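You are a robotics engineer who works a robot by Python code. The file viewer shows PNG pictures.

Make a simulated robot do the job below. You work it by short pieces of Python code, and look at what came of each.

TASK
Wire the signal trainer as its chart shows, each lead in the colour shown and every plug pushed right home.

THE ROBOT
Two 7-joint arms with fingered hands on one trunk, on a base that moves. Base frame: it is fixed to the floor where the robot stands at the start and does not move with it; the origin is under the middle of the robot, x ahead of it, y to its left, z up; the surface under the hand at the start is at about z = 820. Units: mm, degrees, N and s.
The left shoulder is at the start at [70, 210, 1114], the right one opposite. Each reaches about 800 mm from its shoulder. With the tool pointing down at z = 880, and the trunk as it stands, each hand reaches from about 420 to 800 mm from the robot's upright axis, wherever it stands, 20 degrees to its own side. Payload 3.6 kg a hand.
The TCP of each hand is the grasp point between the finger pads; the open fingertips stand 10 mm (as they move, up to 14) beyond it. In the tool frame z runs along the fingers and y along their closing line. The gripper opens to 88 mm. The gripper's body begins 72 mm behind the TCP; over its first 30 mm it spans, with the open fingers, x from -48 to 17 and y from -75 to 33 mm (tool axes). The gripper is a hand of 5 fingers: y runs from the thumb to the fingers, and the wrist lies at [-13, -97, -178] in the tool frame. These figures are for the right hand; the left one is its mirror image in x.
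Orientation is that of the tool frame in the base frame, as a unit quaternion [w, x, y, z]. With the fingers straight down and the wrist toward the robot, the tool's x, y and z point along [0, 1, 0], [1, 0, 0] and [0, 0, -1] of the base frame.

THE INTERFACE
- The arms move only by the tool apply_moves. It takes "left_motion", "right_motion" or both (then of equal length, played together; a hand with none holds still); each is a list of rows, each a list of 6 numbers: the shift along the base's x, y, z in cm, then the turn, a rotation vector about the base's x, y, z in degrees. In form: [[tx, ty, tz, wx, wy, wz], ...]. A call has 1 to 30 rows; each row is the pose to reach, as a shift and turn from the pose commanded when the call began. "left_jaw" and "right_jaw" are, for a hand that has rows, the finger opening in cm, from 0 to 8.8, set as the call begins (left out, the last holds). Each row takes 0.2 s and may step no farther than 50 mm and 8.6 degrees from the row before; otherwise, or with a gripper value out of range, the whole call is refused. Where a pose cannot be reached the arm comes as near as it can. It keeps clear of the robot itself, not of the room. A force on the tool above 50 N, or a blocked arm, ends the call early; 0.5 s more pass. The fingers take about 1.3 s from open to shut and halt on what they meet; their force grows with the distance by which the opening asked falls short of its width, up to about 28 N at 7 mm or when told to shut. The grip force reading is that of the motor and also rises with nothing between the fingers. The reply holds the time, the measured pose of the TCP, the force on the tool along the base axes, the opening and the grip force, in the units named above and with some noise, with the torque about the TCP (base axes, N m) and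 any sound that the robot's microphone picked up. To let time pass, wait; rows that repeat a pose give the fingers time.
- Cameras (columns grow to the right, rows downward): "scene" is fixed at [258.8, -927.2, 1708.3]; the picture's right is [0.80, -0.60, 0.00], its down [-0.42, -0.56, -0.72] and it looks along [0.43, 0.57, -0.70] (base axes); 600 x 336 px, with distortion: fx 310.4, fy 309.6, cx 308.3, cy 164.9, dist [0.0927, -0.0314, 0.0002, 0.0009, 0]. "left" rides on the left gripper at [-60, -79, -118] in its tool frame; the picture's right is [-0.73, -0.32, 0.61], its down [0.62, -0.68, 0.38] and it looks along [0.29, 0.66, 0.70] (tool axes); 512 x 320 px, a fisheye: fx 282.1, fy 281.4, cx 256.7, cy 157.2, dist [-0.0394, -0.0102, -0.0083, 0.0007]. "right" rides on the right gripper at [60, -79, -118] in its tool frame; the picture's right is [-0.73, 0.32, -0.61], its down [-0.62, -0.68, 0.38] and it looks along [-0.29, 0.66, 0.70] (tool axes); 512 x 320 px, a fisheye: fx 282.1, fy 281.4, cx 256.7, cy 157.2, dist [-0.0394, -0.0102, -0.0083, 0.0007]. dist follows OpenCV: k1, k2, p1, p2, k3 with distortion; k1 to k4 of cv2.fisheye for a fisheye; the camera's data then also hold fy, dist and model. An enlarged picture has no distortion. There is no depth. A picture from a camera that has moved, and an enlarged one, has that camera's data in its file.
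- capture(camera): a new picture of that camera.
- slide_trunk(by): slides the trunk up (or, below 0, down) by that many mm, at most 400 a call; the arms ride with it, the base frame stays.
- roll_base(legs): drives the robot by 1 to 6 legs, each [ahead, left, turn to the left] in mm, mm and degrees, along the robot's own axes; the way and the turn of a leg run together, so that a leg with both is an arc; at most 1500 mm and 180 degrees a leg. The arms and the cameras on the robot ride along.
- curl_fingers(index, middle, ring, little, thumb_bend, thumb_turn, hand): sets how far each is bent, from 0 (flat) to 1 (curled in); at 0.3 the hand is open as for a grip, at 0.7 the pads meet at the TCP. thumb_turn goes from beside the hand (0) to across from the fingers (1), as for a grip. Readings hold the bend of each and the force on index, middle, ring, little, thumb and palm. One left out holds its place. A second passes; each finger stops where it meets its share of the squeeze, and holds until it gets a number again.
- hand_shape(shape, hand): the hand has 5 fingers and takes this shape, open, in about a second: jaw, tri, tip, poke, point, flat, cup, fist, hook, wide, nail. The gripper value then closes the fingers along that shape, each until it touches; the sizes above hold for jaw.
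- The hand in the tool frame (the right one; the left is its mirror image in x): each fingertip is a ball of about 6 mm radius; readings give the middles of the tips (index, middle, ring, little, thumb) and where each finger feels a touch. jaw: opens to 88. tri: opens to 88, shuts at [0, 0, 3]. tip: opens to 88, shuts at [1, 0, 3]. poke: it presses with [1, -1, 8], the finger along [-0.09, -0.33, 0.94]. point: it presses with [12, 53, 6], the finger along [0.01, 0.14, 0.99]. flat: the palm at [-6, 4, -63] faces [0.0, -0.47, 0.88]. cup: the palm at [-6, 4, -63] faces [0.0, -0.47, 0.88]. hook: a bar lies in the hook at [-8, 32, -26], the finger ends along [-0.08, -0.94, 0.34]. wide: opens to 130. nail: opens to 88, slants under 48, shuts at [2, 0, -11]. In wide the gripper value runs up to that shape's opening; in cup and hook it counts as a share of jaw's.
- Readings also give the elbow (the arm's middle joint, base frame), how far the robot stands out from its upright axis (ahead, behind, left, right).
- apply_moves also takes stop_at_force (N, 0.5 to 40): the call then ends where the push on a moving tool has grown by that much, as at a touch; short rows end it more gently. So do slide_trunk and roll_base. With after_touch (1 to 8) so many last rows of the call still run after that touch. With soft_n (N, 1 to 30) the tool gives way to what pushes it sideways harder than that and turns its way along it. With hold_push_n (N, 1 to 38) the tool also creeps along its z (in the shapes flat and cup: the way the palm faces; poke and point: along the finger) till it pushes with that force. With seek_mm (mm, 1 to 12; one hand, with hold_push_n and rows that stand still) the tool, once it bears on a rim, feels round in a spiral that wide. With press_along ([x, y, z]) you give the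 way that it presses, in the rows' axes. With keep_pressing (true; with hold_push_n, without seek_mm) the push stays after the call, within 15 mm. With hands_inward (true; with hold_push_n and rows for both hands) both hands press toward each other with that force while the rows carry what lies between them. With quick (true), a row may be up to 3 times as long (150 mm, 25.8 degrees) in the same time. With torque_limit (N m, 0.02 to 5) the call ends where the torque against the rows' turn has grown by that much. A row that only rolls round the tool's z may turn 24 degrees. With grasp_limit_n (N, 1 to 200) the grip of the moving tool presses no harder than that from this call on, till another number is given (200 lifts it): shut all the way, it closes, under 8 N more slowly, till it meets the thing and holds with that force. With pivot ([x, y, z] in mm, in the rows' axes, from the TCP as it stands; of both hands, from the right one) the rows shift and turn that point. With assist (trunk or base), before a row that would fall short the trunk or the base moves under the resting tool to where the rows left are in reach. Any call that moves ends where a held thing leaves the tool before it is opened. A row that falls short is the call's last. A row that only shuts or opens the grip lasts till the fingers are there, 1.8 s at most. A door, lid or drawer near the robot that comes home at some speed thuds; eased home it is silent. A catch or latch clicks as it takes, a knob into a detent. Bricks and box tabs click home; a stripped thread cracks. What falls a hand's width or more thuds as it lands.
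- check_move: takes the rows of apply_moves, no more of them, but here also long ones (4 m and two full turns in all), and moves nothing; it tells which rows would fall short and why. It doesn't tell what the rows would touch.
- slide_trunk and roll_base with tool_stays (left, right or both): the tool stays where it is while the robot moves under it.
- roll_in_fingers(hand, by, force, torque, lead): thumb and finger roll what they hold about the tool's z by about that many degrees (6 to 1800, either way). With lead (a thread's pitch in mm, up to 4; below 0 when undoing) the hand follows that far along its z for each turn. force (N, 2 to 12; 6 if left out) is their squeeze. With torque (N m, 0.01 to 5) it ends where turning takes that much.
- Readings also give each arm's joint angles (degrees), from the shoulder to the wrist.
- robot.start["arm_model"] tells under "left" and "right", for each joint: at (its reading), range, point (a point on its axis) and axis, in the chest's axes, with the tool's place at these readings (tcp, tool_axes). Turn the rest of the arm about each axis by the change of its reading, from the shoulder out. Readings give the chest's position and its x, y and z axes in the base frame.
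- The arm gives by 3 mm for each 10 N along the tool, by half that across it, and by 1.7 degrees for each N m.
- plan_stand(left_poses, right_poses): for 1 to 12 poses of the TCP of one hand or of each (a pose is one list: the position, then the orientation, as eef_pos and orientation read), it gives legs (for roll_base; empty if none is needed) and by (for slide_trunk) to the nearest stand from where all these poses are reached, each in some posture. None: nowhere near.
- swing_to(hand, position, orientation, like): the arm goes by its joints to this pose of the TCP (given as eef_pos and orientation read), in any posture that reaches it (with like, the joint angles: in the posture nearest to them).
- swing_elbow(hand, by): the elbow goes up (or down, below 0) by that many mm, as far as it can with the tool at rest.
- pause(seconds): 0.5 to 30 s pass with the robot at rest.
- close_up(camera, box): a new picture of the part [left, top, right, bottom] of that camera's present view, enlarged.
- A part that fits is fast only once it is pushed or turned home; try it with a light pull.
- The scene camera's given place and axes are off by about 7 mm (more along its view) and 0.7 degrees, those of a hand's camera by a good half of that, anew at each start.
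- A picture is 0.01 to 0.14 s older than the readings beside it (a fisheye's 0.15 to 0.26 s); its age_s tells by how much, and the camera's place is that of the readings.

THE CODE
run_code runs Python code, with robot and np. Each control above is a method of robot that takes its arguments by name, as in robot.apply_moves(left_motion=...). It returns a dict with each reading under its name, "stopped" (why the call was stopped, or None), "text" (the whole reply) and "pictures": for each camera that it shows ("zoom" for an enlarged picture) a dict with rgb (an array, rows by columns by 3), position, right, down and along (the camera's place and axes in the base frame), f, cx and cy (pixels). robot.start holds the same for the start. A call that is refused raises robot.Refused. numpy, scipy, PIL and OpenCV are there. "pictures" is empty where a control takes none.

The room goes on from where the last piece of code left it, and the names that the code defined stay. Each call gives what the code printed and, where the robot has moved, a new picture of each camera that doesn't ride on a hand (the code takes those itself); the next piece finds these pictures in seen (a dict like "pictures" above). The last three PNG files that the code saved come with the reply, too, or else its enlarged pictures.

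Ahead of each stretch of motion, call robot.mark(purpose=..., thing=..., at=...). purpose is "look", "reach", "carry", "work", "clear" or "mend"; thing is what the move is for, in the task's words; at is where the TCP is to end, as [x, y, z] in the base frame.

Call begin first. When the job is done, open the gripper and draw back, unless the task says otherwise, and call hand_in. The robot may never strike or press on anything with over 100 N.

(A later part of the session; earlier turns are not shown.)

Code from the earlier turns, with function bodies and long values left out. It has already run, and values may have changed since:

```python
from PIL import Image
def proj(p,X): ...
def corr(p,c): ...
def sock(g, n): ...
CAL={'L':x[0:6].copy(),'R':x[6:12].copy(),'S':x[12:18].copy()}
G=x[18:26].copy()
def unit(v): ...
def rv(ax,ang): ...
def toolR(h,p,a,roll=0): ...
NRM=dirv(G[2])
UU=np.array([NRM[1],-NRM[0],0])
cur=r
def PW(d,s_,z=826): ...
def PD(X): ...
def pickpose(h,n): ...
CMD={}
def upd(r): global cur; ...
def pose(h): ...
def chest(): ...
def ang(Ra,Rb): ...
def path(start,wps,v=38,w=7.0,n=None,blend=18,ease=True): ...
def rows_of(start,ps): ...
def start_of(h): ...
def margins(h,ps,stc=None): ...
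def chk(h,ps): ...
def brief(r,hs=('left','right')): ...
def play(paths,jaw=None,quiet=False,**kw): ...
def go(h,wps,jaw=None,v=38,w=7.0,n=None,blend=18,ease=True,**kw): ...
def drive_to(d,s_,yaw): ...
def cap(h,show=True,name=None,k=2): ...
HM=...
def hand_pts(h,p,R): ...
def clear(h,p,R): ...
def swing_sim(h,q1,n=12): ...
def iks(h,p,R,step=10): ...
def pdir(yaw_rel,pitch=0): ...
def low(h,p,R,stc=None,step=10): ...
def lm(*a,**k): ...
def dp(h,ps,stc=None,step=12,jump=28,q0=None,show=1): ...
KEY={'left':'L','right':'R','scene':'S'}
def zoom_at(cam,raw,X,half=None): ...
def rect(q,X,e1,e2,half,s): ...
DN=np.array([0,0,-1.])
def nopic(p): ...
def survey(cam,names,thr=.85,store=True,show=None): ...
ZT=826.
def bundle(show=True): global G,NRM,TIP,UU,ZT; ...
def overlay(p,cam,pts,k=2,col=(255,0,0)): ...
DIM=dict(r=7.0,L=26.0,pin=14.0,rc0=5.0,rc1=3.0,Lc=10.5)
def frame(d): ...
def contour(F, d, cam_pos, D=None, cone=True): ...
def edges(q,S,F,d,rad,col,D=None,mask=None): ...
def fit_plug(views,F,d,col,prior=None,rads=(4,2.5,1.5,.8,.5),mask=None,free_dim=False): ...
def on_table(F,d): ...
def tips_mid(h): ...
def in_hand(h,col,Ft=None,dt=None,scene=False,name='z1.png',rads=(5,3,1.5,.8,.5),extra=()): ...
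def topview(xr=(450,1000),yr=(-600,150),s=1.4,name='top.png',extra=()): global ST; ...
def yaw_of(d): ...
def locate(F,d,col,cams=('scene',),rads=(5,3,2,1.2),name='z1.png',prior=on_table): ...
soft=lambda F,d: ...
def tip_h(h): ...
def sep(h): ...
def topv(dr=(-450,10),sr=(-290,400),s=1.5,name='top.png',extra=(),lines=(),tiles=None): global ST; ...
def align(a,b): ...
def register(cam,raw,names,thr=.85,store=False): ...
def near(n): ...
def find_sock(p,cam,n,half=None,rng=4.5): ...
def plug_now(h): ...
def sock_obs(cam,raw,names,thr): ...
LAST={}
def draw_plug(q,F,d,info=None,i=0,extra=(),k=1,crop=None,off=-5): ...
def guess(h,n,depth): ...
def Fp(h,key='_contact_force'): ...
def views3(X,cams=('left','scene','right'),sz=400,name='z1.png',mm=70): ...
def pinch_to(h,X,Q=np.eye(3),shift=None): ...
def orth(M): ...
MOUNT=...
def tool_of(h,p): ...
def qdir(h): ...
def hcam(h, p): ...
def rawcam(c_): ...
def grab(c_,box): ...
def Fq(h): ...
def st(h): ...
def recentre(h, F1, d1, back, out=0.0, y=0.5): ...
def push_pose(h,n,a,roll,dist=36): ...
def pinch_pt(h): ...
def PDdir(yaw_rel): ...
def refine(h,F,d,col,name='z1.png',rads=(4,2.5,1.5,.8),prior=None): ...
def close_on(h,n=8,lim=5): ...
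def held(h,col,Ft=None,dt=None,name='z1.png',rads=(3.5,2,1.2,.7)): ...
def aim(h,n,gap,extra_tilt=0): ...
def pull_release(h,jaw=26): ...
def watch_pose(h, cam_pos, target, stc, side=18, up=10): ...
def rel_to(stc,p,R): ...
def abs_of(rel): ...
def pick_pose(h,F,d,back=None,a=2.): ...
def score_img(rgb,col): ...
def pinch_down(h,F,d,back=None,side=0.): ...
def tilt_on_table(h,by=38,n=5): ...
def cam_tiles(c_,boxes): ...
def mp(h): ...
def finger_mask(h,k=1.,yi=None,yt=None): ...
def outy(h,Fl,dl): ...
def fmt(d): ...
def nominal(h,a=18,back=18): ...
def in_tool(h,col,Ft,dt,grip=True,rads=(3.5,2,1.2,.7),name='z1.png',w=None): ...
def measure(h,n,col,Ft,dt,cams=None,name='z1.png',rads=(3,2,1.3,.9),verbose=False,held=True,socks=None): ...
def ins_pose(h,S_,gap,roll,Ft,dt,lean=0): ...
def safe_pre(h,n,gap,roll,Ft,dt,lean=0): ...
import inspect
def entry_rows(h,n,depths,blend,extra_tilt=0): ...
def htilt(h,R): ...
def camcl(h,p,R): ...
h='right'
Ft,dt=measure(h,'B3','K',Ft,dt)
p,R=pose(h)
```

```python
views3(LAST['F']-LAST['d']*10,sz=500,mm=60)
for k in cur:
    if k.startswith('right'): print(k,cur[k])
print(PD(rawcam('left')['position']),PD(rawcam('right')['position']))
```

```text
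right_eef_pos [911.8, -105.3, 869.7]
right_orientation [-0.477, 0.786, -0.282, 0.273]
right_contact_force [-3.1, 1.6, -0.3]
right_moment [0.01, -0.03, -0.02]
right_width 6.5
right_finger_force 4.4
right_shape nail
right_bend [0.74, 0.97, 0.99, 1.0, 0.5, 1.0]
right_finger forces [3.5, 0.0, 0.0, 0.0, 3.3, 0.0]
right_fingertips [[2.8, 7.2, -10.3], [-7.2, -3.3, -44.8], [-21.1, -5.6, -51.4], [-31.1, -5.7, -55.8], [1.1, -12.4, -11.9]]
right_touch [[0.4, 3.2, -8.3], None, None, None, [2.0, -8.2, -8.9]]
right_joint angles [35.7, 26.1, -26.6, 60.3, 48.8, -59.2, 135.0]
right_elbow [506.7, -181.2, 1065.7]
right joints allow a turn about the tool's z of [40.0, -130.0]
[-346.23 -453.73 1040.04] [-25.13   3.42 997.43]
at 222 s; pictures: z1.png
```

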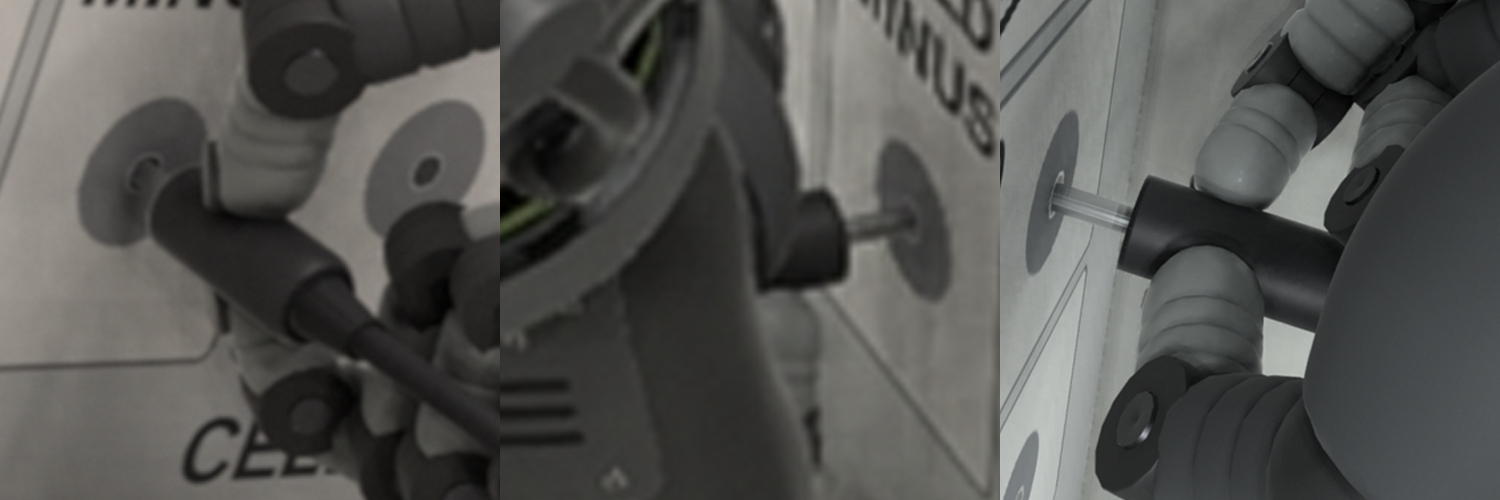

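```python
h='right';p0,R0=start_of(h);d=LAST['d'];lat=(d-NRM*(d@NRM))*26
print(lat@UU,lat[2])
r=play({h:[(p0+lat*k,R0) for k in (.4,.8,1,1)]},jaw={h:0},grasp_limit_n=14,quiet=True);st(h)
Ft,dt=guess(h,'B3',4);Ft,dt=measure(h,'B3','K',Ft,dt)
```

```text
2.6010329781842776 0.3752910881425793
t 223.3 F(n,q,y) [-2.4  0.7 -1.4] ff [6.9, 8.4] grip 6.1 [[2.8, 7.2, -10.3], [0.8, -11.8, -10.5]] [[1.6, 3.5, -6.4], [2.4, -8.3, -6.6]] [] 
B3 tip(n,right,up) [ 3.6 -0.   0.5] sd 0.2 dir 2.6 0.9 | tilt 32.2 back 13.0 out 3.8 y -0.6 dy -5.8 | shift [-4.8  0.  -0.1] [22, 19, 37] [0, 6, 7] med 0.48
at 223 s; pictures: scene, z1.png
```

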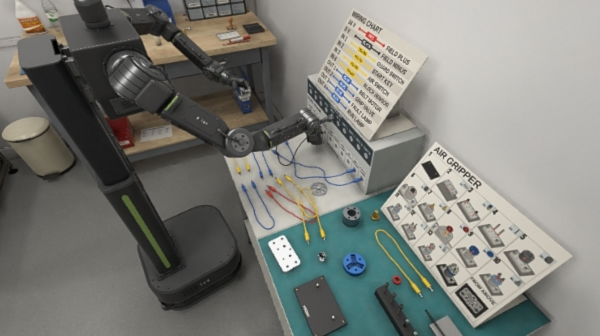

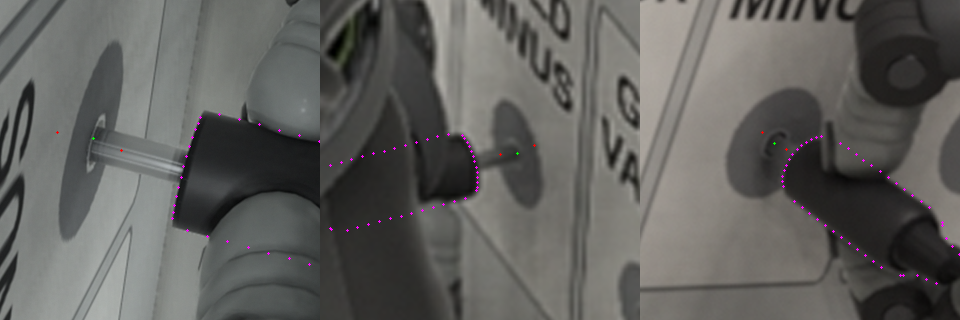

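```python
h='right';p0,R0=start_of(h)
r=play({h:[(p0+NRM*x+UU*x*.08,R0) for x in (2,4,5.5)]},quiet=True);st(h)
Ft,dt=guess(h,'B3',7);Ft,dt=measure(h,'B3','K',Ft,dt)
```

```text
t 224.4 F(n,q,y) [-5.4  0.7 -0.2] ff [13.4, 14.1] grip 14.5 [[2.7, 7.4, -9.0], [-0.8, -12.9, -11.0]] [[0.6, 3.0, -6.1], [1.2, -7.8, -6.1]] [] 
B3 tip(n,right,up) [7.1 0.5 0.3] sd 0.2 dir 2.1 -1.2 | tilt 33.4 back 12.0 out 4.2 y -1.3 dy -4.1 | shift [-5.6  0.8  0. ] [21, 18, 34] [0, 6, 7] med 0.55
at 224 s; pictures: scene, z1.png
```

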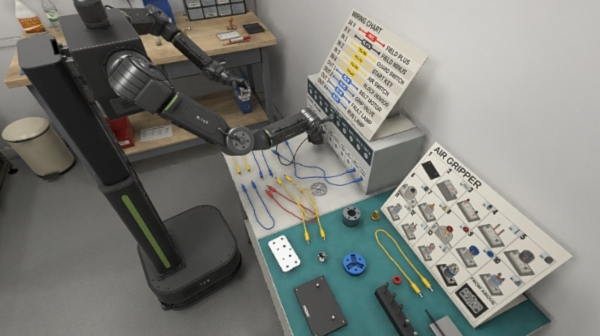

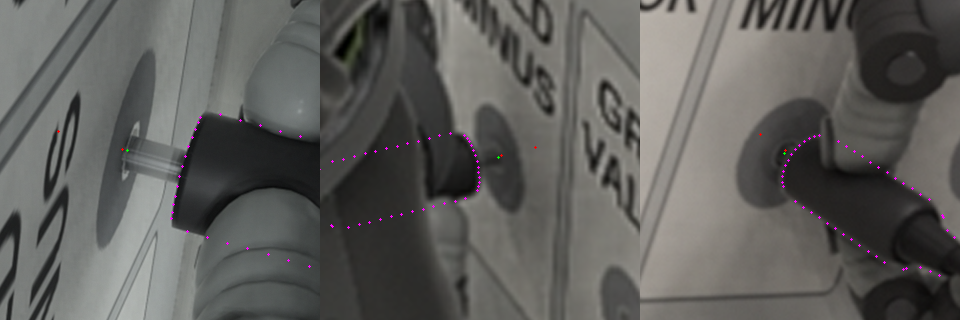

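```python
h='right';p0,R0=start_of(h);q_=qdir(h)
r=play({h:[(p0+NRM*x+q_*x*.06,R0) for x in (.3,1,3,5.5,8)]},jaw={h:0},grasp_limit_n=20,quiet=True);st(h)
Ft,dt=guess(h,'B3',11);Ft,dt=measure(h,'B3','K',Ft,dt)
```

```text
t 226.0 F(n,q,y) [-8.5 -0.4 -0.5] ff [17.4, 19.7] grip 20.2 [[2.7, 7.4, -9.0], [-0.8, -10.8, -11.1]] [[0.6, 3.7, -6.5], [1.0, -7.2, -6.7]] [] 
B3 tip(n,right,up) [15.9 -0.6  0.9] sd 0.3 dir 1.4 -0.0 | tilt 33.8 back 9.2 out 2.7 y -1.9 dy -5.4 | shift [-1.3 -1.5 -0.2] [17, 15, 32] [0, 5, 7] med 0.66
at 226 s; pictures: scene, z1.png
```

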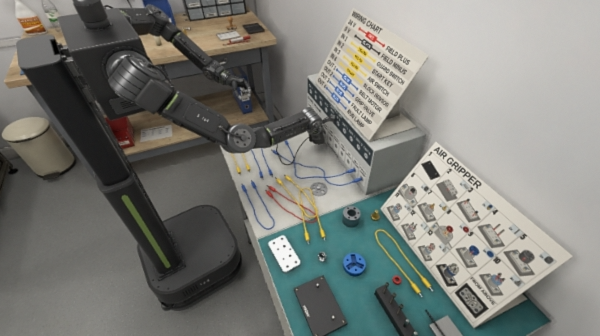

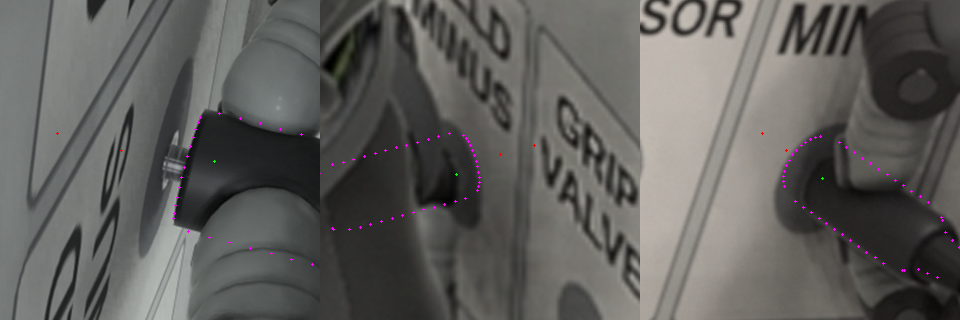

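```python
h='right';p0,R0=start_of(h);q_=qdir(h);pm=pose(h)[0].copy()
r=play({h:[(p0-NRM*x,R0) for x in (2.5,5)]},quiet=True);st(h);print(((pose(h)[0]-pm)@NRM))
p0,R0=start_of(h)
r=play({h:[(p0-NRM*x+q_*y,R0) for x,y in ((0.5,0),(2,0.5),(7,2.2),(11,3.3))]},jaw={h:18},quiet=True);st(h);print((pose(h)[0]-pm)@NRM,(pose(h)[0]-pm)@q_)
Ft,dt=guess(h,'B3',11);LAST['shift']=np.array([NRM,UU,-DN]).T@[-5,.5,0];Ft,dt=guess(h,'B3',11);Ft,dt=measure(h,'B3','K',Ft,dt,held=False,verbose=True)
views3(LAST['F']-LAST['d']*10,sz=500,mm=60,name='z2.png')
```

```text
t 227.0 F(n,q,y) [ 3.3 -0.6 -2.9] ff [17.8, 20.4] grip 19.6 [[3.3, 5.7, -9.2], [-0.1, -11.1, -10.7]] [[1.6, 3.5, -5.6], [1.6, -8.2, -6.6]] [] 
-1.9567629942658848
t 229.5 F(n,q,y) [ 0.6 -0.7  0.7] ff [0.0, 0.0] grip 0.0 [[1.8, 15.8, -11.5], [1.7, -15.2, -11.7]] [] [] 
-14.471013913643114 3.9262415490520994
right 
scene B4 0.93(0.1,-0.2) B5 0.97(0.0,0.1) T1 0.92(0.1,-0.2) T2 0.93(0.1,-0.1) T3 0.94(0.1,-0.2) T5 0.96(0.0,0.0)
left B1 0.99(-2.7,-0.6) B2 0.99(-2.7,-0.5) B4 0.89(-2.7,-0.6) T1 0.98(-2.5,-0.5) T2 0.98(-2.5,-0.3) T3 0.98(-2.5,-0.3) T4 0.98(-2.5,-0.2) T5 0.98(-2.4,0.0)
B3 tip(n,right,up) [16. -1. -1.] sd 0.2 dir 0.5 -1.5 | tilt 35.0 back 23.2 out 3.0 y -0.4 dy -4.6 | shift [-0.6  1.3  2.7] [29, 33, 33] [0, 6, 8] med 0.54
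at 230 s; pictures: scene, z1.png, z2.png
```

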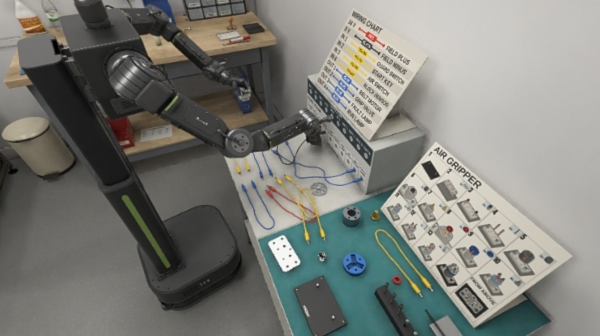

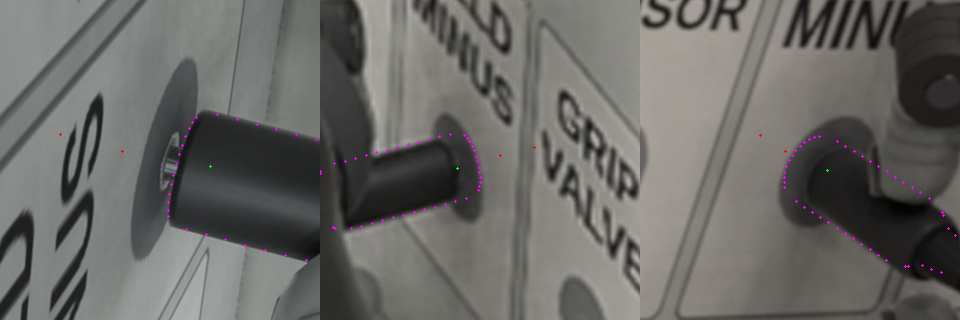

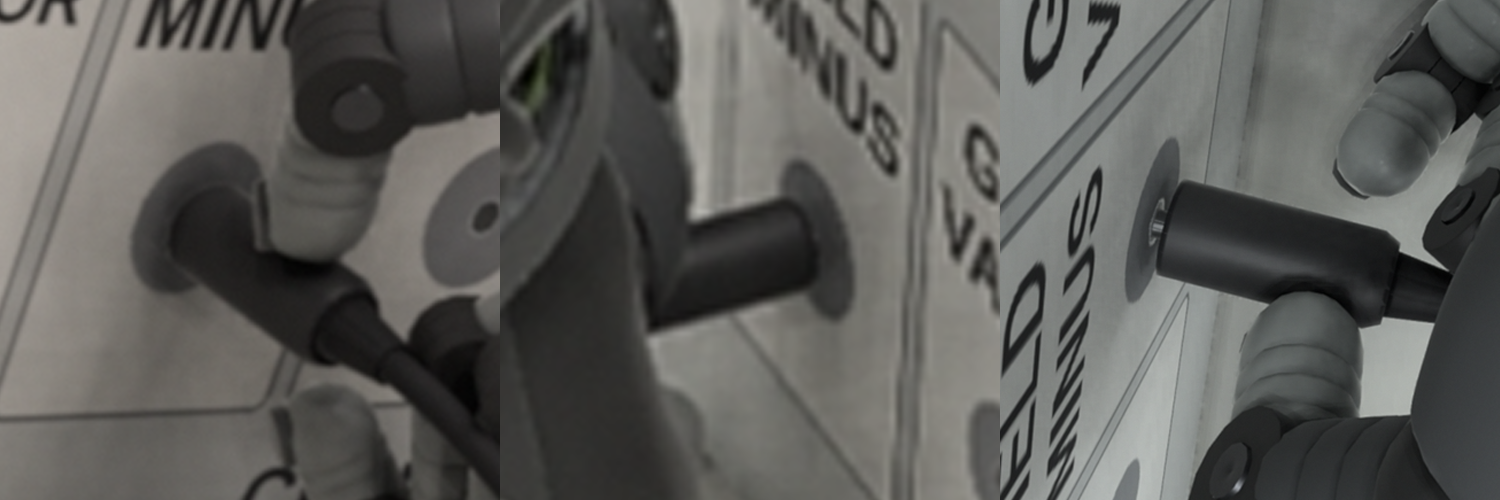

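```python
p=zoom_at('left',rawcam('left'),sock(G,'B3')-NRM*10);q=corr(p,CAL[KEY['left']]);uv=proj(q,sock(G,'B3'))[0].astype(int);print(uv,p['rgb'].shape)
g=p['rgb'].mean(2);print(g[uv[1]-30:uv[1]+30:4,uv[0]-40:uv[0]+40:4].astype(int))
p=zoom_at('scene',rawcam('scene'),sock(G,'B3')-NRM*10);q=corr(p,CAL[KEY['scene']]);uv=proj(q,sock(G,'B3'))[0].astype(int);g=p['rgb'].mean(2);print(g[uv[1]-20:uv[1]+20:3,uv[0]-30:uv[0]+20:3].astype(int))
KTH=66
LAST['shift']=np.array([NRM,UU,-DN]).T@[-5,.5,0];Ft,dt=guess(h,'B3',11.5);Ft,dt=measure(h,'B3','K',Ft,dt,held=False,rads=(2,1.3,.9))
```

```text
[219 259] (512, 512, 3)
[[152 151 146 142 141 139 130 122 118 117 119 119 116 114 115 113 102  91  38  36]
 [151 148 146 142 140 137 129 121 106  77  70  70  83 111 106 113  98  75  73  42]
 [149 146 145 143 140 135 125  78  66  66  67  65  62  67 105 112  92  87  78  73]
 [146 146 145 142 141 127  72  65  60  58  57  61  60  61  92 107  87  87  88  88]
 [145 144 143 141 132  75  67  58  54  51  55  56  59  64  75  95  90  84  78  78]
 [143 142 140 141  85  69  56  49  47  41  40  47  65  69  43  92  88  90  92  93]
 [141 140 140 117  72  63  50  40  36  40  41  44  47  70  41  91  87  79  84  86]
 [140 140 138  82  67  56  46  30  36  40  39  38  39  53  42  90  93  93  94  95]
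 [141 139 132  72  65  52  31  31  36  38  35  34  33  47  49  89  91  93  94  95]
 [138 134 108  71  60  50  26  33  33  36  34  32  32  34  56  91  90  89  90  89]
 [135 130 101  68  62  47  28  33  34  35  35  30  28  24  52  54  84  84  83  80]
 [134 131 107  68  58  46  36  34  35  35  35  33  30  27  18  13  15  38  50  53]
 [136 131 120  68  55  45  48  49  38  36  35  34  31  30  24  21  11   6   6   5]
 [138 129 124  87  57  46  45  49  59  42  35  37  35  35  26  23  21  19  19  24]
 [132 129 124 116  86  59  53  63  88  85  45  37  36  34  34  33  32  32  34  37]]
[[ 65  62  73 156 158 131 141 139 132 114 120 122  60  67  98 134  88]
 [ 64  61  57 125 154 132 139 136 133 107 113 118 124 118  65 122  91]
 [ 61  58  56 101 157 132 141 136 125 113 114 115 114 129 124 134 102]
 [ 59  56  54  65 161 132 140 134 130  67  65 113 113 121 111 134 111]
 [ 57  55  54  52 160 126 137 131 124  69  65  80 109 118 123 131 111]
 [ 49  53  50  58 164 137 113  51  34  34  50  53 110 115 116 127 109]
 [ 55  49  52  53  31  34  42  49  56  54  42  48  95 111 115 124 113]
 [ 60  32  47  50  53  59  60  53  42  38  22  45  64 114 118 129 116]
 [ 58  24  45  62  53  45  40  33  30  27  19  42  54 113 117 129 110]
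 [ 61  21  43  34  32  32  31  29  26  22  21  48  54 110 112 127 107]
 [ 63  16  38  27  29  29  28  24  50  77  56  50  58 112 116 127 108]
 [ 62  32  27  20  35  82 135 135 120  96  96  55  81 114 120 117 102]
 [ 61  66 122 137 130 128 115 137 118 113 108 101 114 118 120 107  99]
 [ 56 113 133 131 133 129 124 103 122 117 108 103 110 114 123 108  91]]
B3 tip(n,right,up) [14.6  0.6  0.4] sd 0.2 dir 2.4 1.2 | tilt 32.2 back 23.8 out 7.3 y 2.3 dy -6.3 | shift [-3.   4.3  6.7] [28, 32, 36] [0, 6, 8] med 0.52
at 230 s; pictures: z1.png
```

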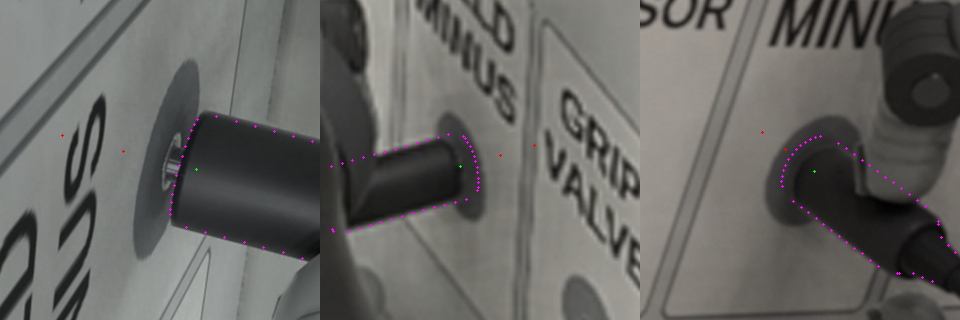

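```python
KTH=95
h='right';p0,R0=start_of(h);yv=R0[:,1]
r=play({h:[(p0+NRM*1.0-yv*1.0,R0)]*5},jaw={h:0},grasp_limit_n=22,quiet=True);st(h)
views3(sock(G,'B3')-NRM*12,sz=500,mm=60,name='z2.png')
```

```text
t 231.3 F(n,q,y) [-0.5 -1.4  0.3] ff [16.9, 17.5] grip 21.8 [[2.9, 7.6, -9.2], [2.4, -11.9, -12.1]] [[1.7, 3.6, -6.6], [5.2, -7.9, -8.3]] []
at 231 s; pictures: scene, z2.png
```

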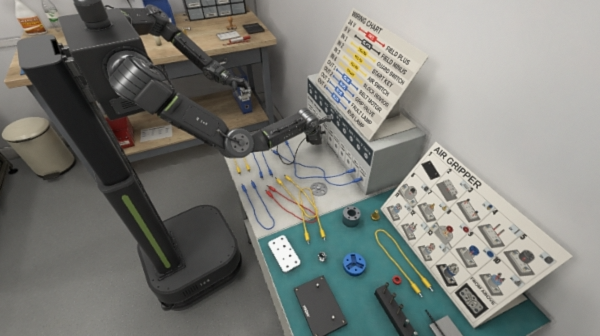

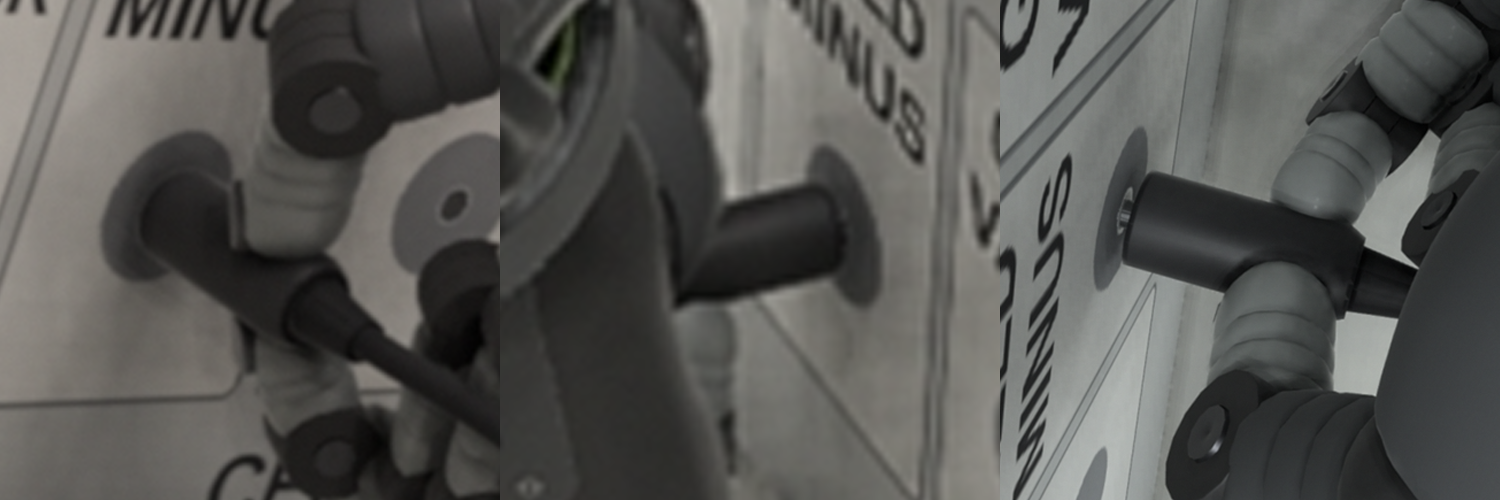

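```python
h='right';p0,R0=start_of(h);q_=qdir(h)
r=play({h:[(p0+NRM*x,R0) for x in (2.5,5,7.5,9.5)]},quiet=True);st(h)
views3(sock(G,'B3')-NRM*12,sz=500,mm=60,name='z2.png')
```

```text
t 232.7 F(n,q,y) [-13.4  -3.    0.7] ff [21.7, 22.1] grip 22.0 [[2.9, 7.6, -9.2], [-0.5, -11.3, -11.3]] [[2.1, 3.9, -6.5], [2.0, -6.8, -8.0]] ['heard: snap']
at 233 s; pictures: scene, z2.png
```

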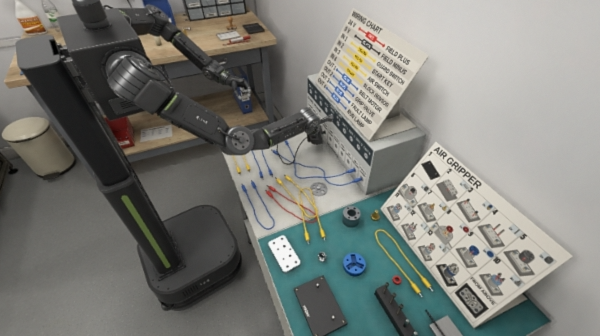

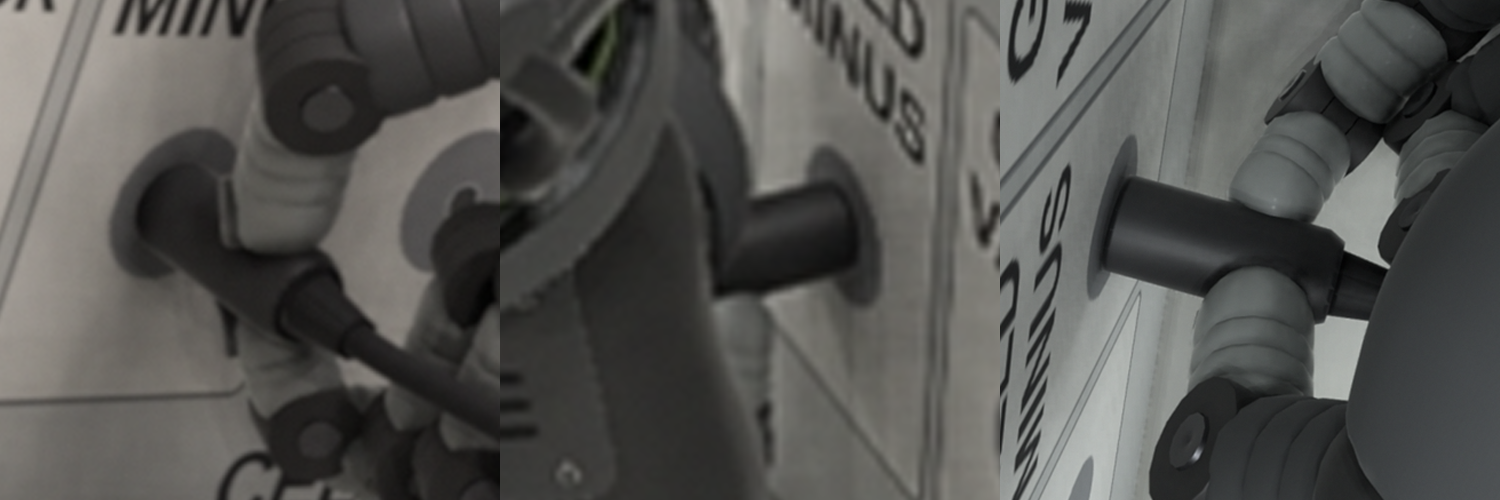

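```python
h='right';p0,R0=start_of(h);q_=qdir(h)
views3(sock(G,'B3')-NRM*3,sz=400,mm=25,name='z1.png')
r=play({h:[(p0+NRM*x-q_*x*.4,R0) for x in (1.2,2.2)]},quiet=True);st(h)
views3(sock(G,'B3')-NRM*3,sz=400,mm=25,name='z2.png')
```

```text
t 233.4 F(n,q,y) [-18.2  -1.5   2.2] ff [22.7, 23.3] grip 21.5 [[2.9, 7.6, -9.2], [-2.9, -11.0, -13.0]] [[1.3, 4.0, -6.8], [0.8, -7.0, -8.9]] []
at 233 s; pictures: scene, z1.png, z2.png
```

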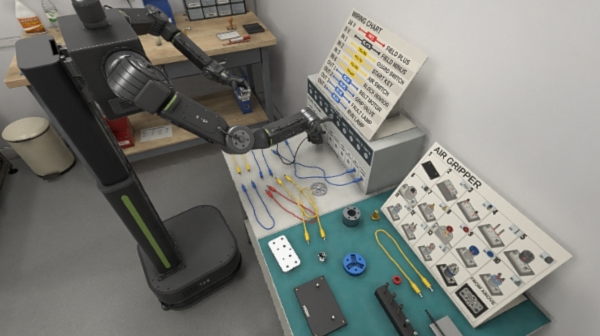

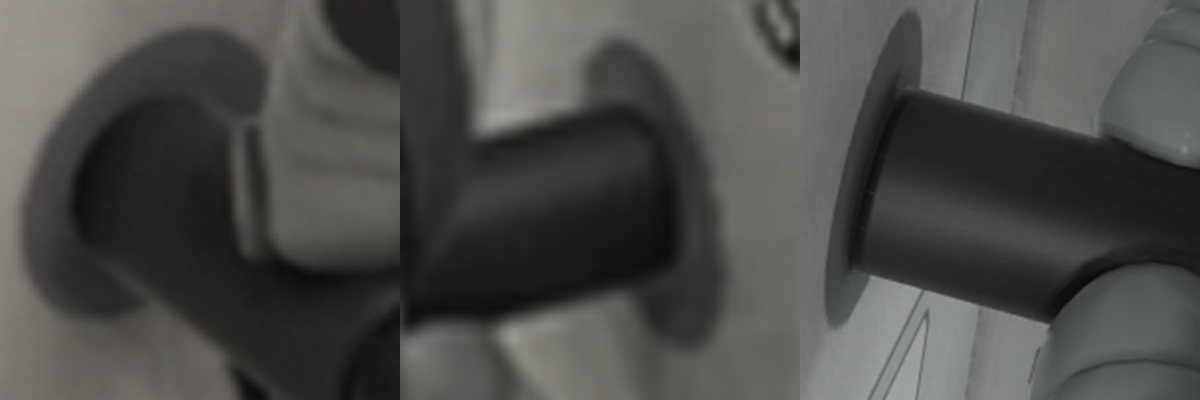

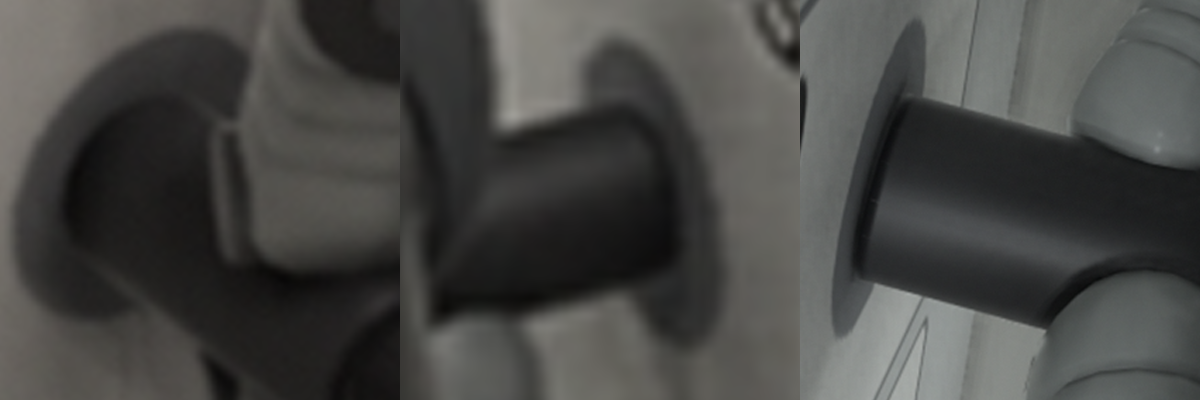

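```python
for k,v in list(globals().items()):
    if isinstance(v,list) and len(v)>1 and isinstance(v[0],tuple) and len(v[0])==2 and getattr(v[0][1],'shape',None)==(3,3):
        print(k,len(v))
        if len(v)<12:
            for p,R in v:
                pin=R@nominal('right')[1];print('   ',PD(p).round(0),'yaw %.0f pitch %.0f'%(yaw_of(pin),np.degrees(np.arcsin(pin[2]))),'y',(np.array([NRM,UU,-DN])@R[:,1]).round(2))
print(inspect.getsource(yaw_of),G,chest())
PL={}
for nm,col,d_,s_,yw in [('Y2a','Y',-270,52,101),('Y2b','Y',-235,52,105),('Ra','R',-327,95,105),('Rb','R',-312,78,115),('B4a','B',-401,30,90),('B4b','B',-363,30,90),('B1a','B',-322,20,-97),('B1b','B',-283,22,-95),('Y1a','Y',-394,-40,-90),('Y1b','Y',-355,-38,-90)]:
    print(nm,end=' ');PL[nm]=locate(PW(d_,s_,ZT),PDdir(yw),col,name=None)
```

```text
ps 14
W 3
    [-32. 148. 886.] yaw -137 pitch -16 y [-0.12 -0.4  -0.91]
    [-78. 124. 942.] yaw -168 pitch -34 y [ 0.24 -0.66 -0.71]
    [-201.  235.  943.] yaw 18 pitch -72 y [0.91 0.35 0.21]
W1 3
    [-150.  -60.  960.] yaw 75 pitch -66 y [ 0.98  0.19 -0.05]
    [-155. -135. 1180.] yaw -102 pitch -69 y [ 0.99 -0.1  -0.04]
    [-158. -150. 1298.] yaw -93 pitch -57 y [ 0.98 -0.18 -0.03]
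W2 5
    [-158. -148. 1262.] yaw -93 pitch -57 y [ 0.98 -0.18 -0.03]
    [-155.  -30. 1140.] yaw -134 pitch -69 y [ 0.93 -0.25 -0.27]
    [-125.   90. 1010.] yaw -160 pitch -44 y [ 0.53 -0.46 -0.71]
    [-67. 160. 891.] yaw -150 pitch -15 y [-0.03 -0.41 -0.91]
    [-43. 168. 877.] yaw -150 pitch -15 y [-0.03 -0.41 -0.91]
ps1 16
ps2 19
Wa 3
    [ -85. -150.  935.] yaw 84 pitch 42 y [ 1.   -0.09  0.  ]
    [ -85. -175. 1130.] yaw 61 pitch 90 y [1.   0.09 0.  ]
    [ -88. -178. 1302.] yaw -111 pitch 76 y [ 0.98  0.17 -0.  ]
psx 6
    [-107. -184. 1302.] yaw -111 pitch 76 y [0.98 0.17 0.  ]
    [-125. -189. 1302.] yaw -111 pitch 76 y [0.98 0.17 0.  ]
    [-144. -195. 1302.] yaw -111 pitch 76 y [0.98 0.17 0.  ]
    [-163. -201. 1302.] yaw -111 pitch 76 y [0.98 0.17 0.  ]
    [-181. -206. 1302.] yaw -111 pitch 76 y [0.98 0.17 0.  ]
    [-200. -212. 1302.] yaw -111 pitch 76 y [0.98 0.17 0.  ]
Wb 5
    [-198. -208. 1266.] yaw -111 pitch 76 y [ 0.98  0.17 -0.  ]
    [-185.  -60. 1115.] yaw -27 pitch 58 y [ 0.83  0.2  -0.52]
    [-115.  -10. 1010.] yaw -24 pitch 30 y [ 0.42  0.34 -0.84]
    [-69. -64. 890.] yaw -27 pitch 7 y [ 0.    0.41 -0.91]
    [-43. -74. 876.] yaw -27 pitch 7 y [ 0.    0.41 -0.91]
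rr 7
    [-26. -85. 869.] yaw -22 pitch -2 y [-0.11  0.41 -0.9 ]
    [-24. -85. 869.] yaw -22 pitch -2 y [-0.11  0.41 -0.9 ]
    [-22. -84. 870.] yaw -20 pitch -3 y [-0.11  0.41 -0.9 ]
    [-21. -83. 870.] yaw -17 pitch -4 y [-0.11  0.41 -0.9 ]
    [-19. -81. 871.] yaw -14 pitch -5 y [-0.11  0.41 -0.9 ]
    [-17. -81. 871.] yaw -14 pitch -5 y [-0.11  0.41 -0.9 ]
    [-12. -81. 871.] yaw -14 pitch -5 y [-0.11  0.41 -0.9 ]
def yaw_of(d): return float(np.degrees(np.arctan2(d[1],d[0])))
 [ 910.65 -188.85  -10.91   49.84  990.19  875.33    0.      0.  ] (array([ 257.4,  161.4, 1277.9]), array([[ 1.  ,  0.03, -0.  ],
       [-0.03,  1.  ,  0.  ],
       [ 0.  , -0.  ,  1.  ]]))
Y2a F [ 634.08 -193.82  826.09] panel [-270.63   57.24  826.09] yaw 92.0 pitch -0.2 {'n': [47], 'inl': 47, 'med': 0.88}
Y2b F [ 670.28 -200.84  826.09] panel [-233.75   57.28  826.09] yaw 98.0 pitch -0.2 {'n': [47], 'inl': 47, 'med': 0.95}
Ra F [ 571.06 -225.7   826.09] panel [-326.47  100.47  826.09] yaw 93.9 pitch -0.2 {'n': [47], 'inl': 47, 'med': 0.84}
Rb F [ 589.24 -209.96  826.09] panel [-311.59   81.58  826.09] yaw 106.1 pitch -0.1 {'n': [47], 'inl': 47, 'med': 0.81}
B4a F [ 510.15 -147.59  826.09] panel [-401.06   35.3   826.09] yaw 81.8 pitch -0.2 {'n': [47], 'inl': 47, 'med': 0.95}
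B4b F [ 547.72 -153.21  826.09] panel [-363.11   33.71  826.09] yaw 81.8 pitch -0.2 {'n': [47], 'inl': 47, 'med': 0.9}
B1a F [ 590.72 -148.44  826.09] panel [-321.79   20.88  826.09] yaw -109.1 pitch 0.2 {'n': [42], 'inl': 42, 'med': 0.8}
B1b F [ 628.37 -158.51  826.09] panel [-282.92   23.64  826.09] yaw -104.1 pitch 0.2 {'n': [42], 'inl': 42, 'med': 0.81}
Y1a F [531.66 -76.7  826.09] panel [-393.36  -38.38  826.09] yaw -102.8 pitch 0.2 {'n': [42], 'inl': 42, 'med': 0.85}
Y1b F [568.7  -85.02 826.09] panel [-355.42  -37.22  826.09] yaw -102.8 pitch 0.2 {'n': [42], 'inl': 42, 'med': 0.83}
at 233 s; pictures: 1522_zoom.png, 1524_zoom.png, 1526_zoom.png
```

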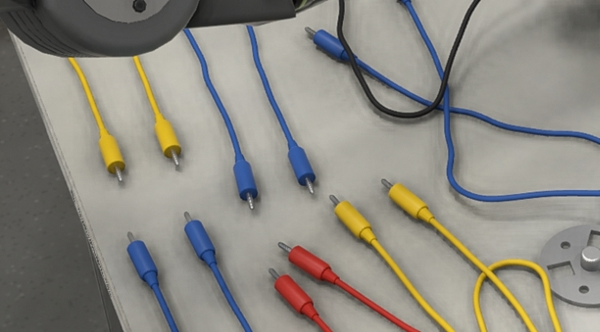

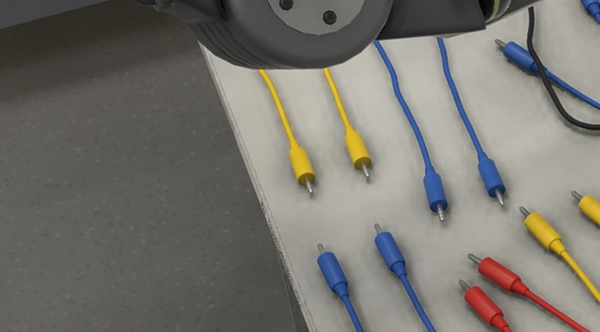

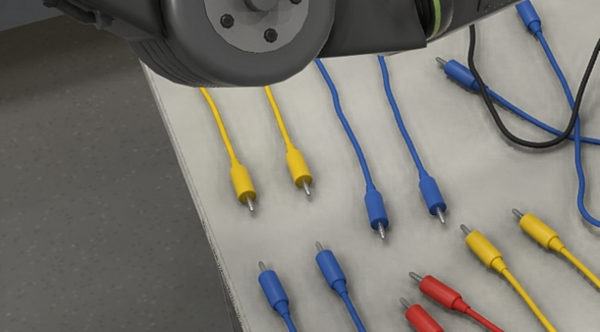

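```python
BN=np.array([NRM,UU,-DN])
def push_target(h,n,a,roll,back,depth,shift=0):
    R=toolR(h,NRM,a,roll);return sock(G,n)-NRM*(DIM['pin']-depth+back)-R@mp(h)-shift,R
def qof(h,R): return unit(np.cross(NRM,R[:,1]))*(1 if h=='right' else -1)
def report(h,ps,k=1):
    print([(*clear(h,p,R),lm(h,p,R)) for p,R in ps[::k]])
def pull_release(h,jaw=24,pull=4):
    p0,R0=start_of(h);f=-Fq(h)[0];b=(f+pull)/2.3
    r=play({h:[(p0-NRM*b*.55,R0),(p0-NRM*b,R0),(p0-NRM*b,R0)]},quiet=True);f=np.array(cur[h+'_contact_force'])@NRM;print('pull %.1f N'%f,cur[h+'_finger forces'][::4])
    p0,R0=start_of(h);r=play({h:[(p0,R0)]*2},jaw={h:jaw},quiet=True)
h='right';p0,R0=start_of(h);p0=p0-NRM*9.6;q0=qof(h,R0)
pt9,R9=push_target(h,'B9',35,48,21,10.3);q9=qof(h,R9)
W=[(p0-q0*30-NRM*8,R0),(PW(-55,60,935),toolR(h,NRM,35,58)),(PW(-45,200,935),R9),(pt9-q9*26-NRM*6,R9)]
ps=path((p0,R0),W);print(len(ps));report(h,ps);report(h,[(pt9,R9),(pt9+NRM*9,R9)]);print(camcl(h,pt9,R9))
dp(h,ps,q0=np.array(cur['right_joint angles']));
print(chk(h,ps))
```

```text
12
[(33, 13, 30), (47, 21, 29), (61, 29, 30), (75, 37, 32), (87, 44, 34), (92, 44, 38), (93, 42, 39), (94, 39, 42), (92, 36, 40), (74, 28, 38), (55, 21, 28), (46, 17, -1)]
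[(28, 11, -1), (28, 2, -1)]
39
no ik 11
every row is in reach
right fingertips at the last pose, as now bent (base frame): [[840.0, -428.0, 886.0], [808.0, -436.0, 910.0], [795.0, -429.0, 909.0], [784.0, -425.0, 909.0], [837.0, -415.0, 899.0]]
at 233 s; pictures: scene
```

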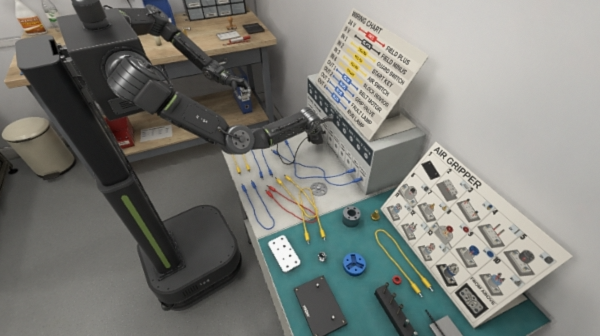

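```python
c,Rc=chest()
for dz in (0,-30,-60):
  for a in (35,42):
    out=[]
    for ro in (35,42,48,55,62,68):
        p,R=push_target('right','B9',a,ro,21,13.5);b=low('right',p+NRM*6,R,(c+[0,0,dz],Rc));out.append((ro,int(b[0]),int(b[1][3])) if b else (ro,-1))
    print(dz,a,out)
for ro in (48,55,62):
    p,R=push_target('right','B9',40,ro,21,13.5);print(ro,clear('right',p+NRM*3,R),chk('right',[(p+NRM*6,R)])[:200])
print(robot.start['arm_model']['right'])
```

```text
0 35 [(35, 25, 27), (42, -1), (48, -1), (55, -1), (62, -1), (68, -1)]
0 42 [(35, 36, 38), (42, 29, 31), (48, 18, 20), (55, -1), (62, -1), (68, -1)]
-30 35 [(35, 37, 39), (42, 29, 31), (48, 15, 17), (55, -1), (62, -1), (68, -1)]
-30 42 [(35, 45, 47), (42, 40, 42), (48, 34, 36), (55, 22, 24), (62, -1), (68, -1)]
-60 35 [(35, 38, 46), (42, 37, 40), (48, 31, 33), (55, 11, 13), (62, -1), (68, -1)]
-60 42 [(35, 42, 53), (42, 44, 49), (48, 42, 44), (55, 34, 36), (62, 23, 25), (68, -1)]
48 (27, 4) every row is in reach
right fingertips at the last pose, as now bent (base frame): [[859.0, -412.0, 869.0], [825.0, -418.0, 891.0], [812.0, -410.0, 889.0], [802.0, -405.0, 888.0], [856.0, -399.0, 881.
55 (25, 4) right hand would fall short: row 1 (row 1: the arm is stretched; short by 24.0 mm and 1.0 degrees; the last pose is in reach with the trunk moved by -50.0 mm; with assist the robot looks for a place f
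62 (23, 4) right hand would fall short: row 1 (row 1: the arm is stretched; short by 49.0 mm and 1.0 degrees; the last pose is in reach with the trunk moved by -100.0 mm; with assist the robot looks for a place 
{'at': [-4.13, 124.02, 28.26, 106.3, 110.63, -66.93, 31.93], 'range': [[-66.0, 170.0], [-23.0, 147.0], [-147.0, 147.0], [2.0, 144.0], [-164.0, 164.0], [-81.0, 81.0], [-172.0, 172.0]], 'point': [[67.4, -141.4, 0.4], [67.4, -209.3, 0.5], [71.0, -285.5, 51.9], [105.7, -455.7, 181.5], [194.2, -431.3, 214.7], [364.3, -334.9, 246.3], [397.5, -334.9, 202.5]], 'axis': [[0.0, -1.0, 0.0009], [-0.9976, 0.0001, 0.0697], [0.039, -0.8284, 0.5588], [-0.4213, 0.4935, 0.7609], [0.8587, 0.4869, 0.1597], [0.4215, -0.8483, 0.3204], [0.6047, -0.0004, -0.7964]], 'slides': [False, False, False, False, False, False, False], 'tcp': [461.8, -322.4, 68.9], 'tool_axes': [[-0.0003, 1.0, -0.0007], [1.0, 0.0003, 0.0037], [0.0037, -0.0007, -1.0]]}
at 233 s; pictures: scene
```

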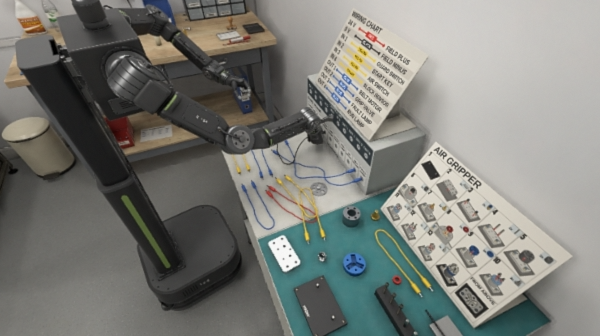

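```python
h='right'
robot.mark(purpose='work',thing='light pull on the black plug in FIELD MINUS',at=[float(x) for x in pose(h)[0]-NRM*4])
pull_release(h,24)
p0,R0=start_of(h);q0=qof(h,R0)
pt9,R9=push_target(h,'B9',38,34,21,10.3);q9=qof(h,R9)
W=[(p0-q0*30-NRM*8,R0),(PW(-55,60,935),toolR(h,NRM,36,52)),(PW(-45,205,938),R9),(pt9-q9*24-NRM*3,R9)]
ps=path((p0,R0),W);report(h,ps)
robot.mark(purpose='reach',thing='blue plug in FAULT LAMP',at=[float(x) for x in pt9])
r=play({h:ps})
LAST['shift']=BN.T@[-3,0,0]
Ft,dt=guess(h,'B9',10.3);Ft,dt=measure(h,'B9','B',Ft,dt,held=False,verbose=True)
views3(sock(G,'B3')-NRM*12,cams=('left','scene'),sz=400,mm=60,name='z2.png')
```

```text
pull 2.7 N [14.5, 14.8]
[(33, 5, 30), (47, 15, 28), (62, 25, 27), (77, 35, 26), (90, 43, 28), (96, 44, 27), (99, 42, 31), (101, 39, 31), (100, 36, 36), (83, 27, 40), (62, 18, 44), (52, 14, 44)]
t 239.2 stopped=None
 right pos [844.0, -415.5, 888.0] F [-0.3, -0.4, 0.6] M [0.02, 0.01, -0.01] w 24.9 grip 0.0 q [34.9, 47.4, -23.2, 48.2, 46.9, -50.4, 107.1]
 >right joints allow a turn about the tool's z of: [20.0, -90.0]
right B9 0.84(-3.4,-4.1) T9 0.90(-2.4,-3.9)
scene T7 0.96(-0.0,0.0) T9 0.96(0.0,-0.0)
left B7 0.99(-2.5,0.6) T7 0.98(-2.6,0.6) T8 0.98(-2.4,0.8) T9 0.97(-2.4,1.2)
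B9 tip(n,right,up) [10.3 -0.   0. ] sd 0.3 dir 0.8 1.4 | tilt 36.4 back 28.1 out 26.0 y 2.1 dy -0.0 | shift [-4.8 -2.6  0.3] [30, 25, 47] [2, 2, 4] med 0.34
at 239 s; pictures: scene, z1.png, z2.png
```

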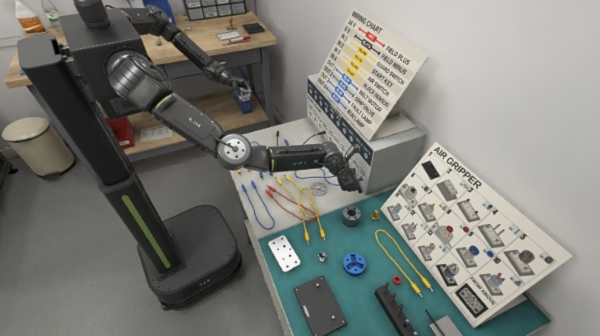

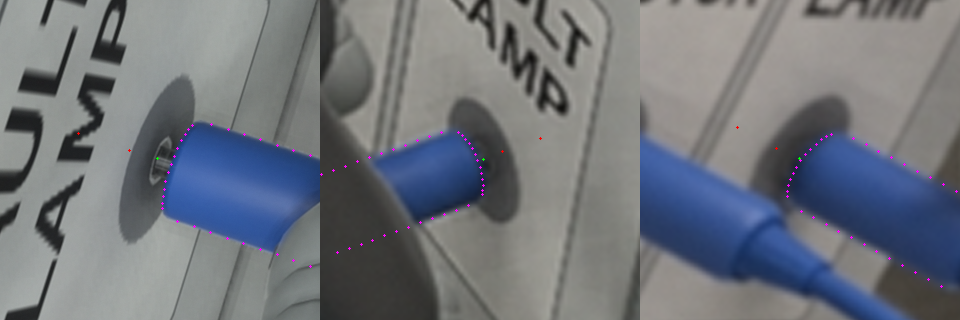

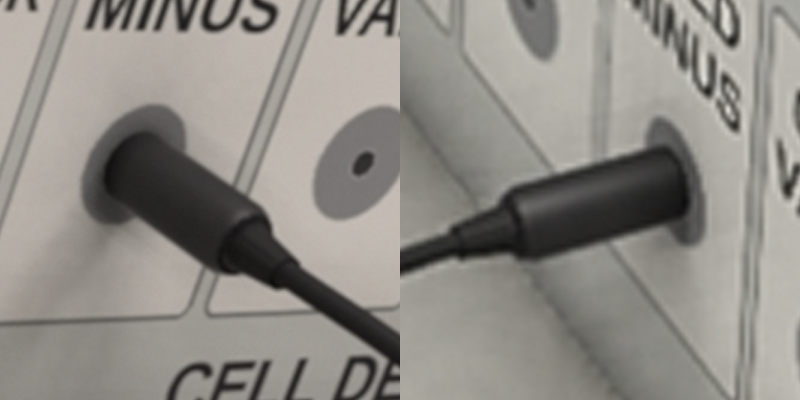

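```python
def centre_on(h,Fl,dl,back=21,out=0.,y=0.):
    pc,Rc_=start_of(h);Rt=pose(h)[1];sg=1 if h=='right' else -1;qv=unit(np.cross(dl,[0,1,0]))*sg
    return pc+Rt@(Fl-dl*back-qv*out-np.array([0,y,0])-mp(h)),Rc_
h='right';tg=centre_on(h,Ft,dt,21,-.3)
r=play({h:path(start_of(h),[tg],v=12)},jaw={h:20},quiet=True);st(h)
Ft,dt=guess(h,'B9',10.3);Ft,dt=measure(h,'B9','B',Ft,dt,held=False)
```

```text
t 240.3 F(n,q,y) [-0.1 -3.1 -0. ] ff [0.1, 0.1] grip 0.0 [[2.5, 17.1, -10.2], [1.7, -16.9, -11.4]] [[-9.9, -0.1, -19.5]] [] 
B9 tip(n,right,up) [10.3 -0.1  0.6] sd 0.3 dir 1.4 2.6 | tilt 35.0 back 23.0 out 1.4 y -0.8 dy -0.3 | shift [-3.9 -0.4 -0.4] [29, 32, 39] [1, 3, 4] med 0.24
at 241 s; pictures: scene, z1.png
```

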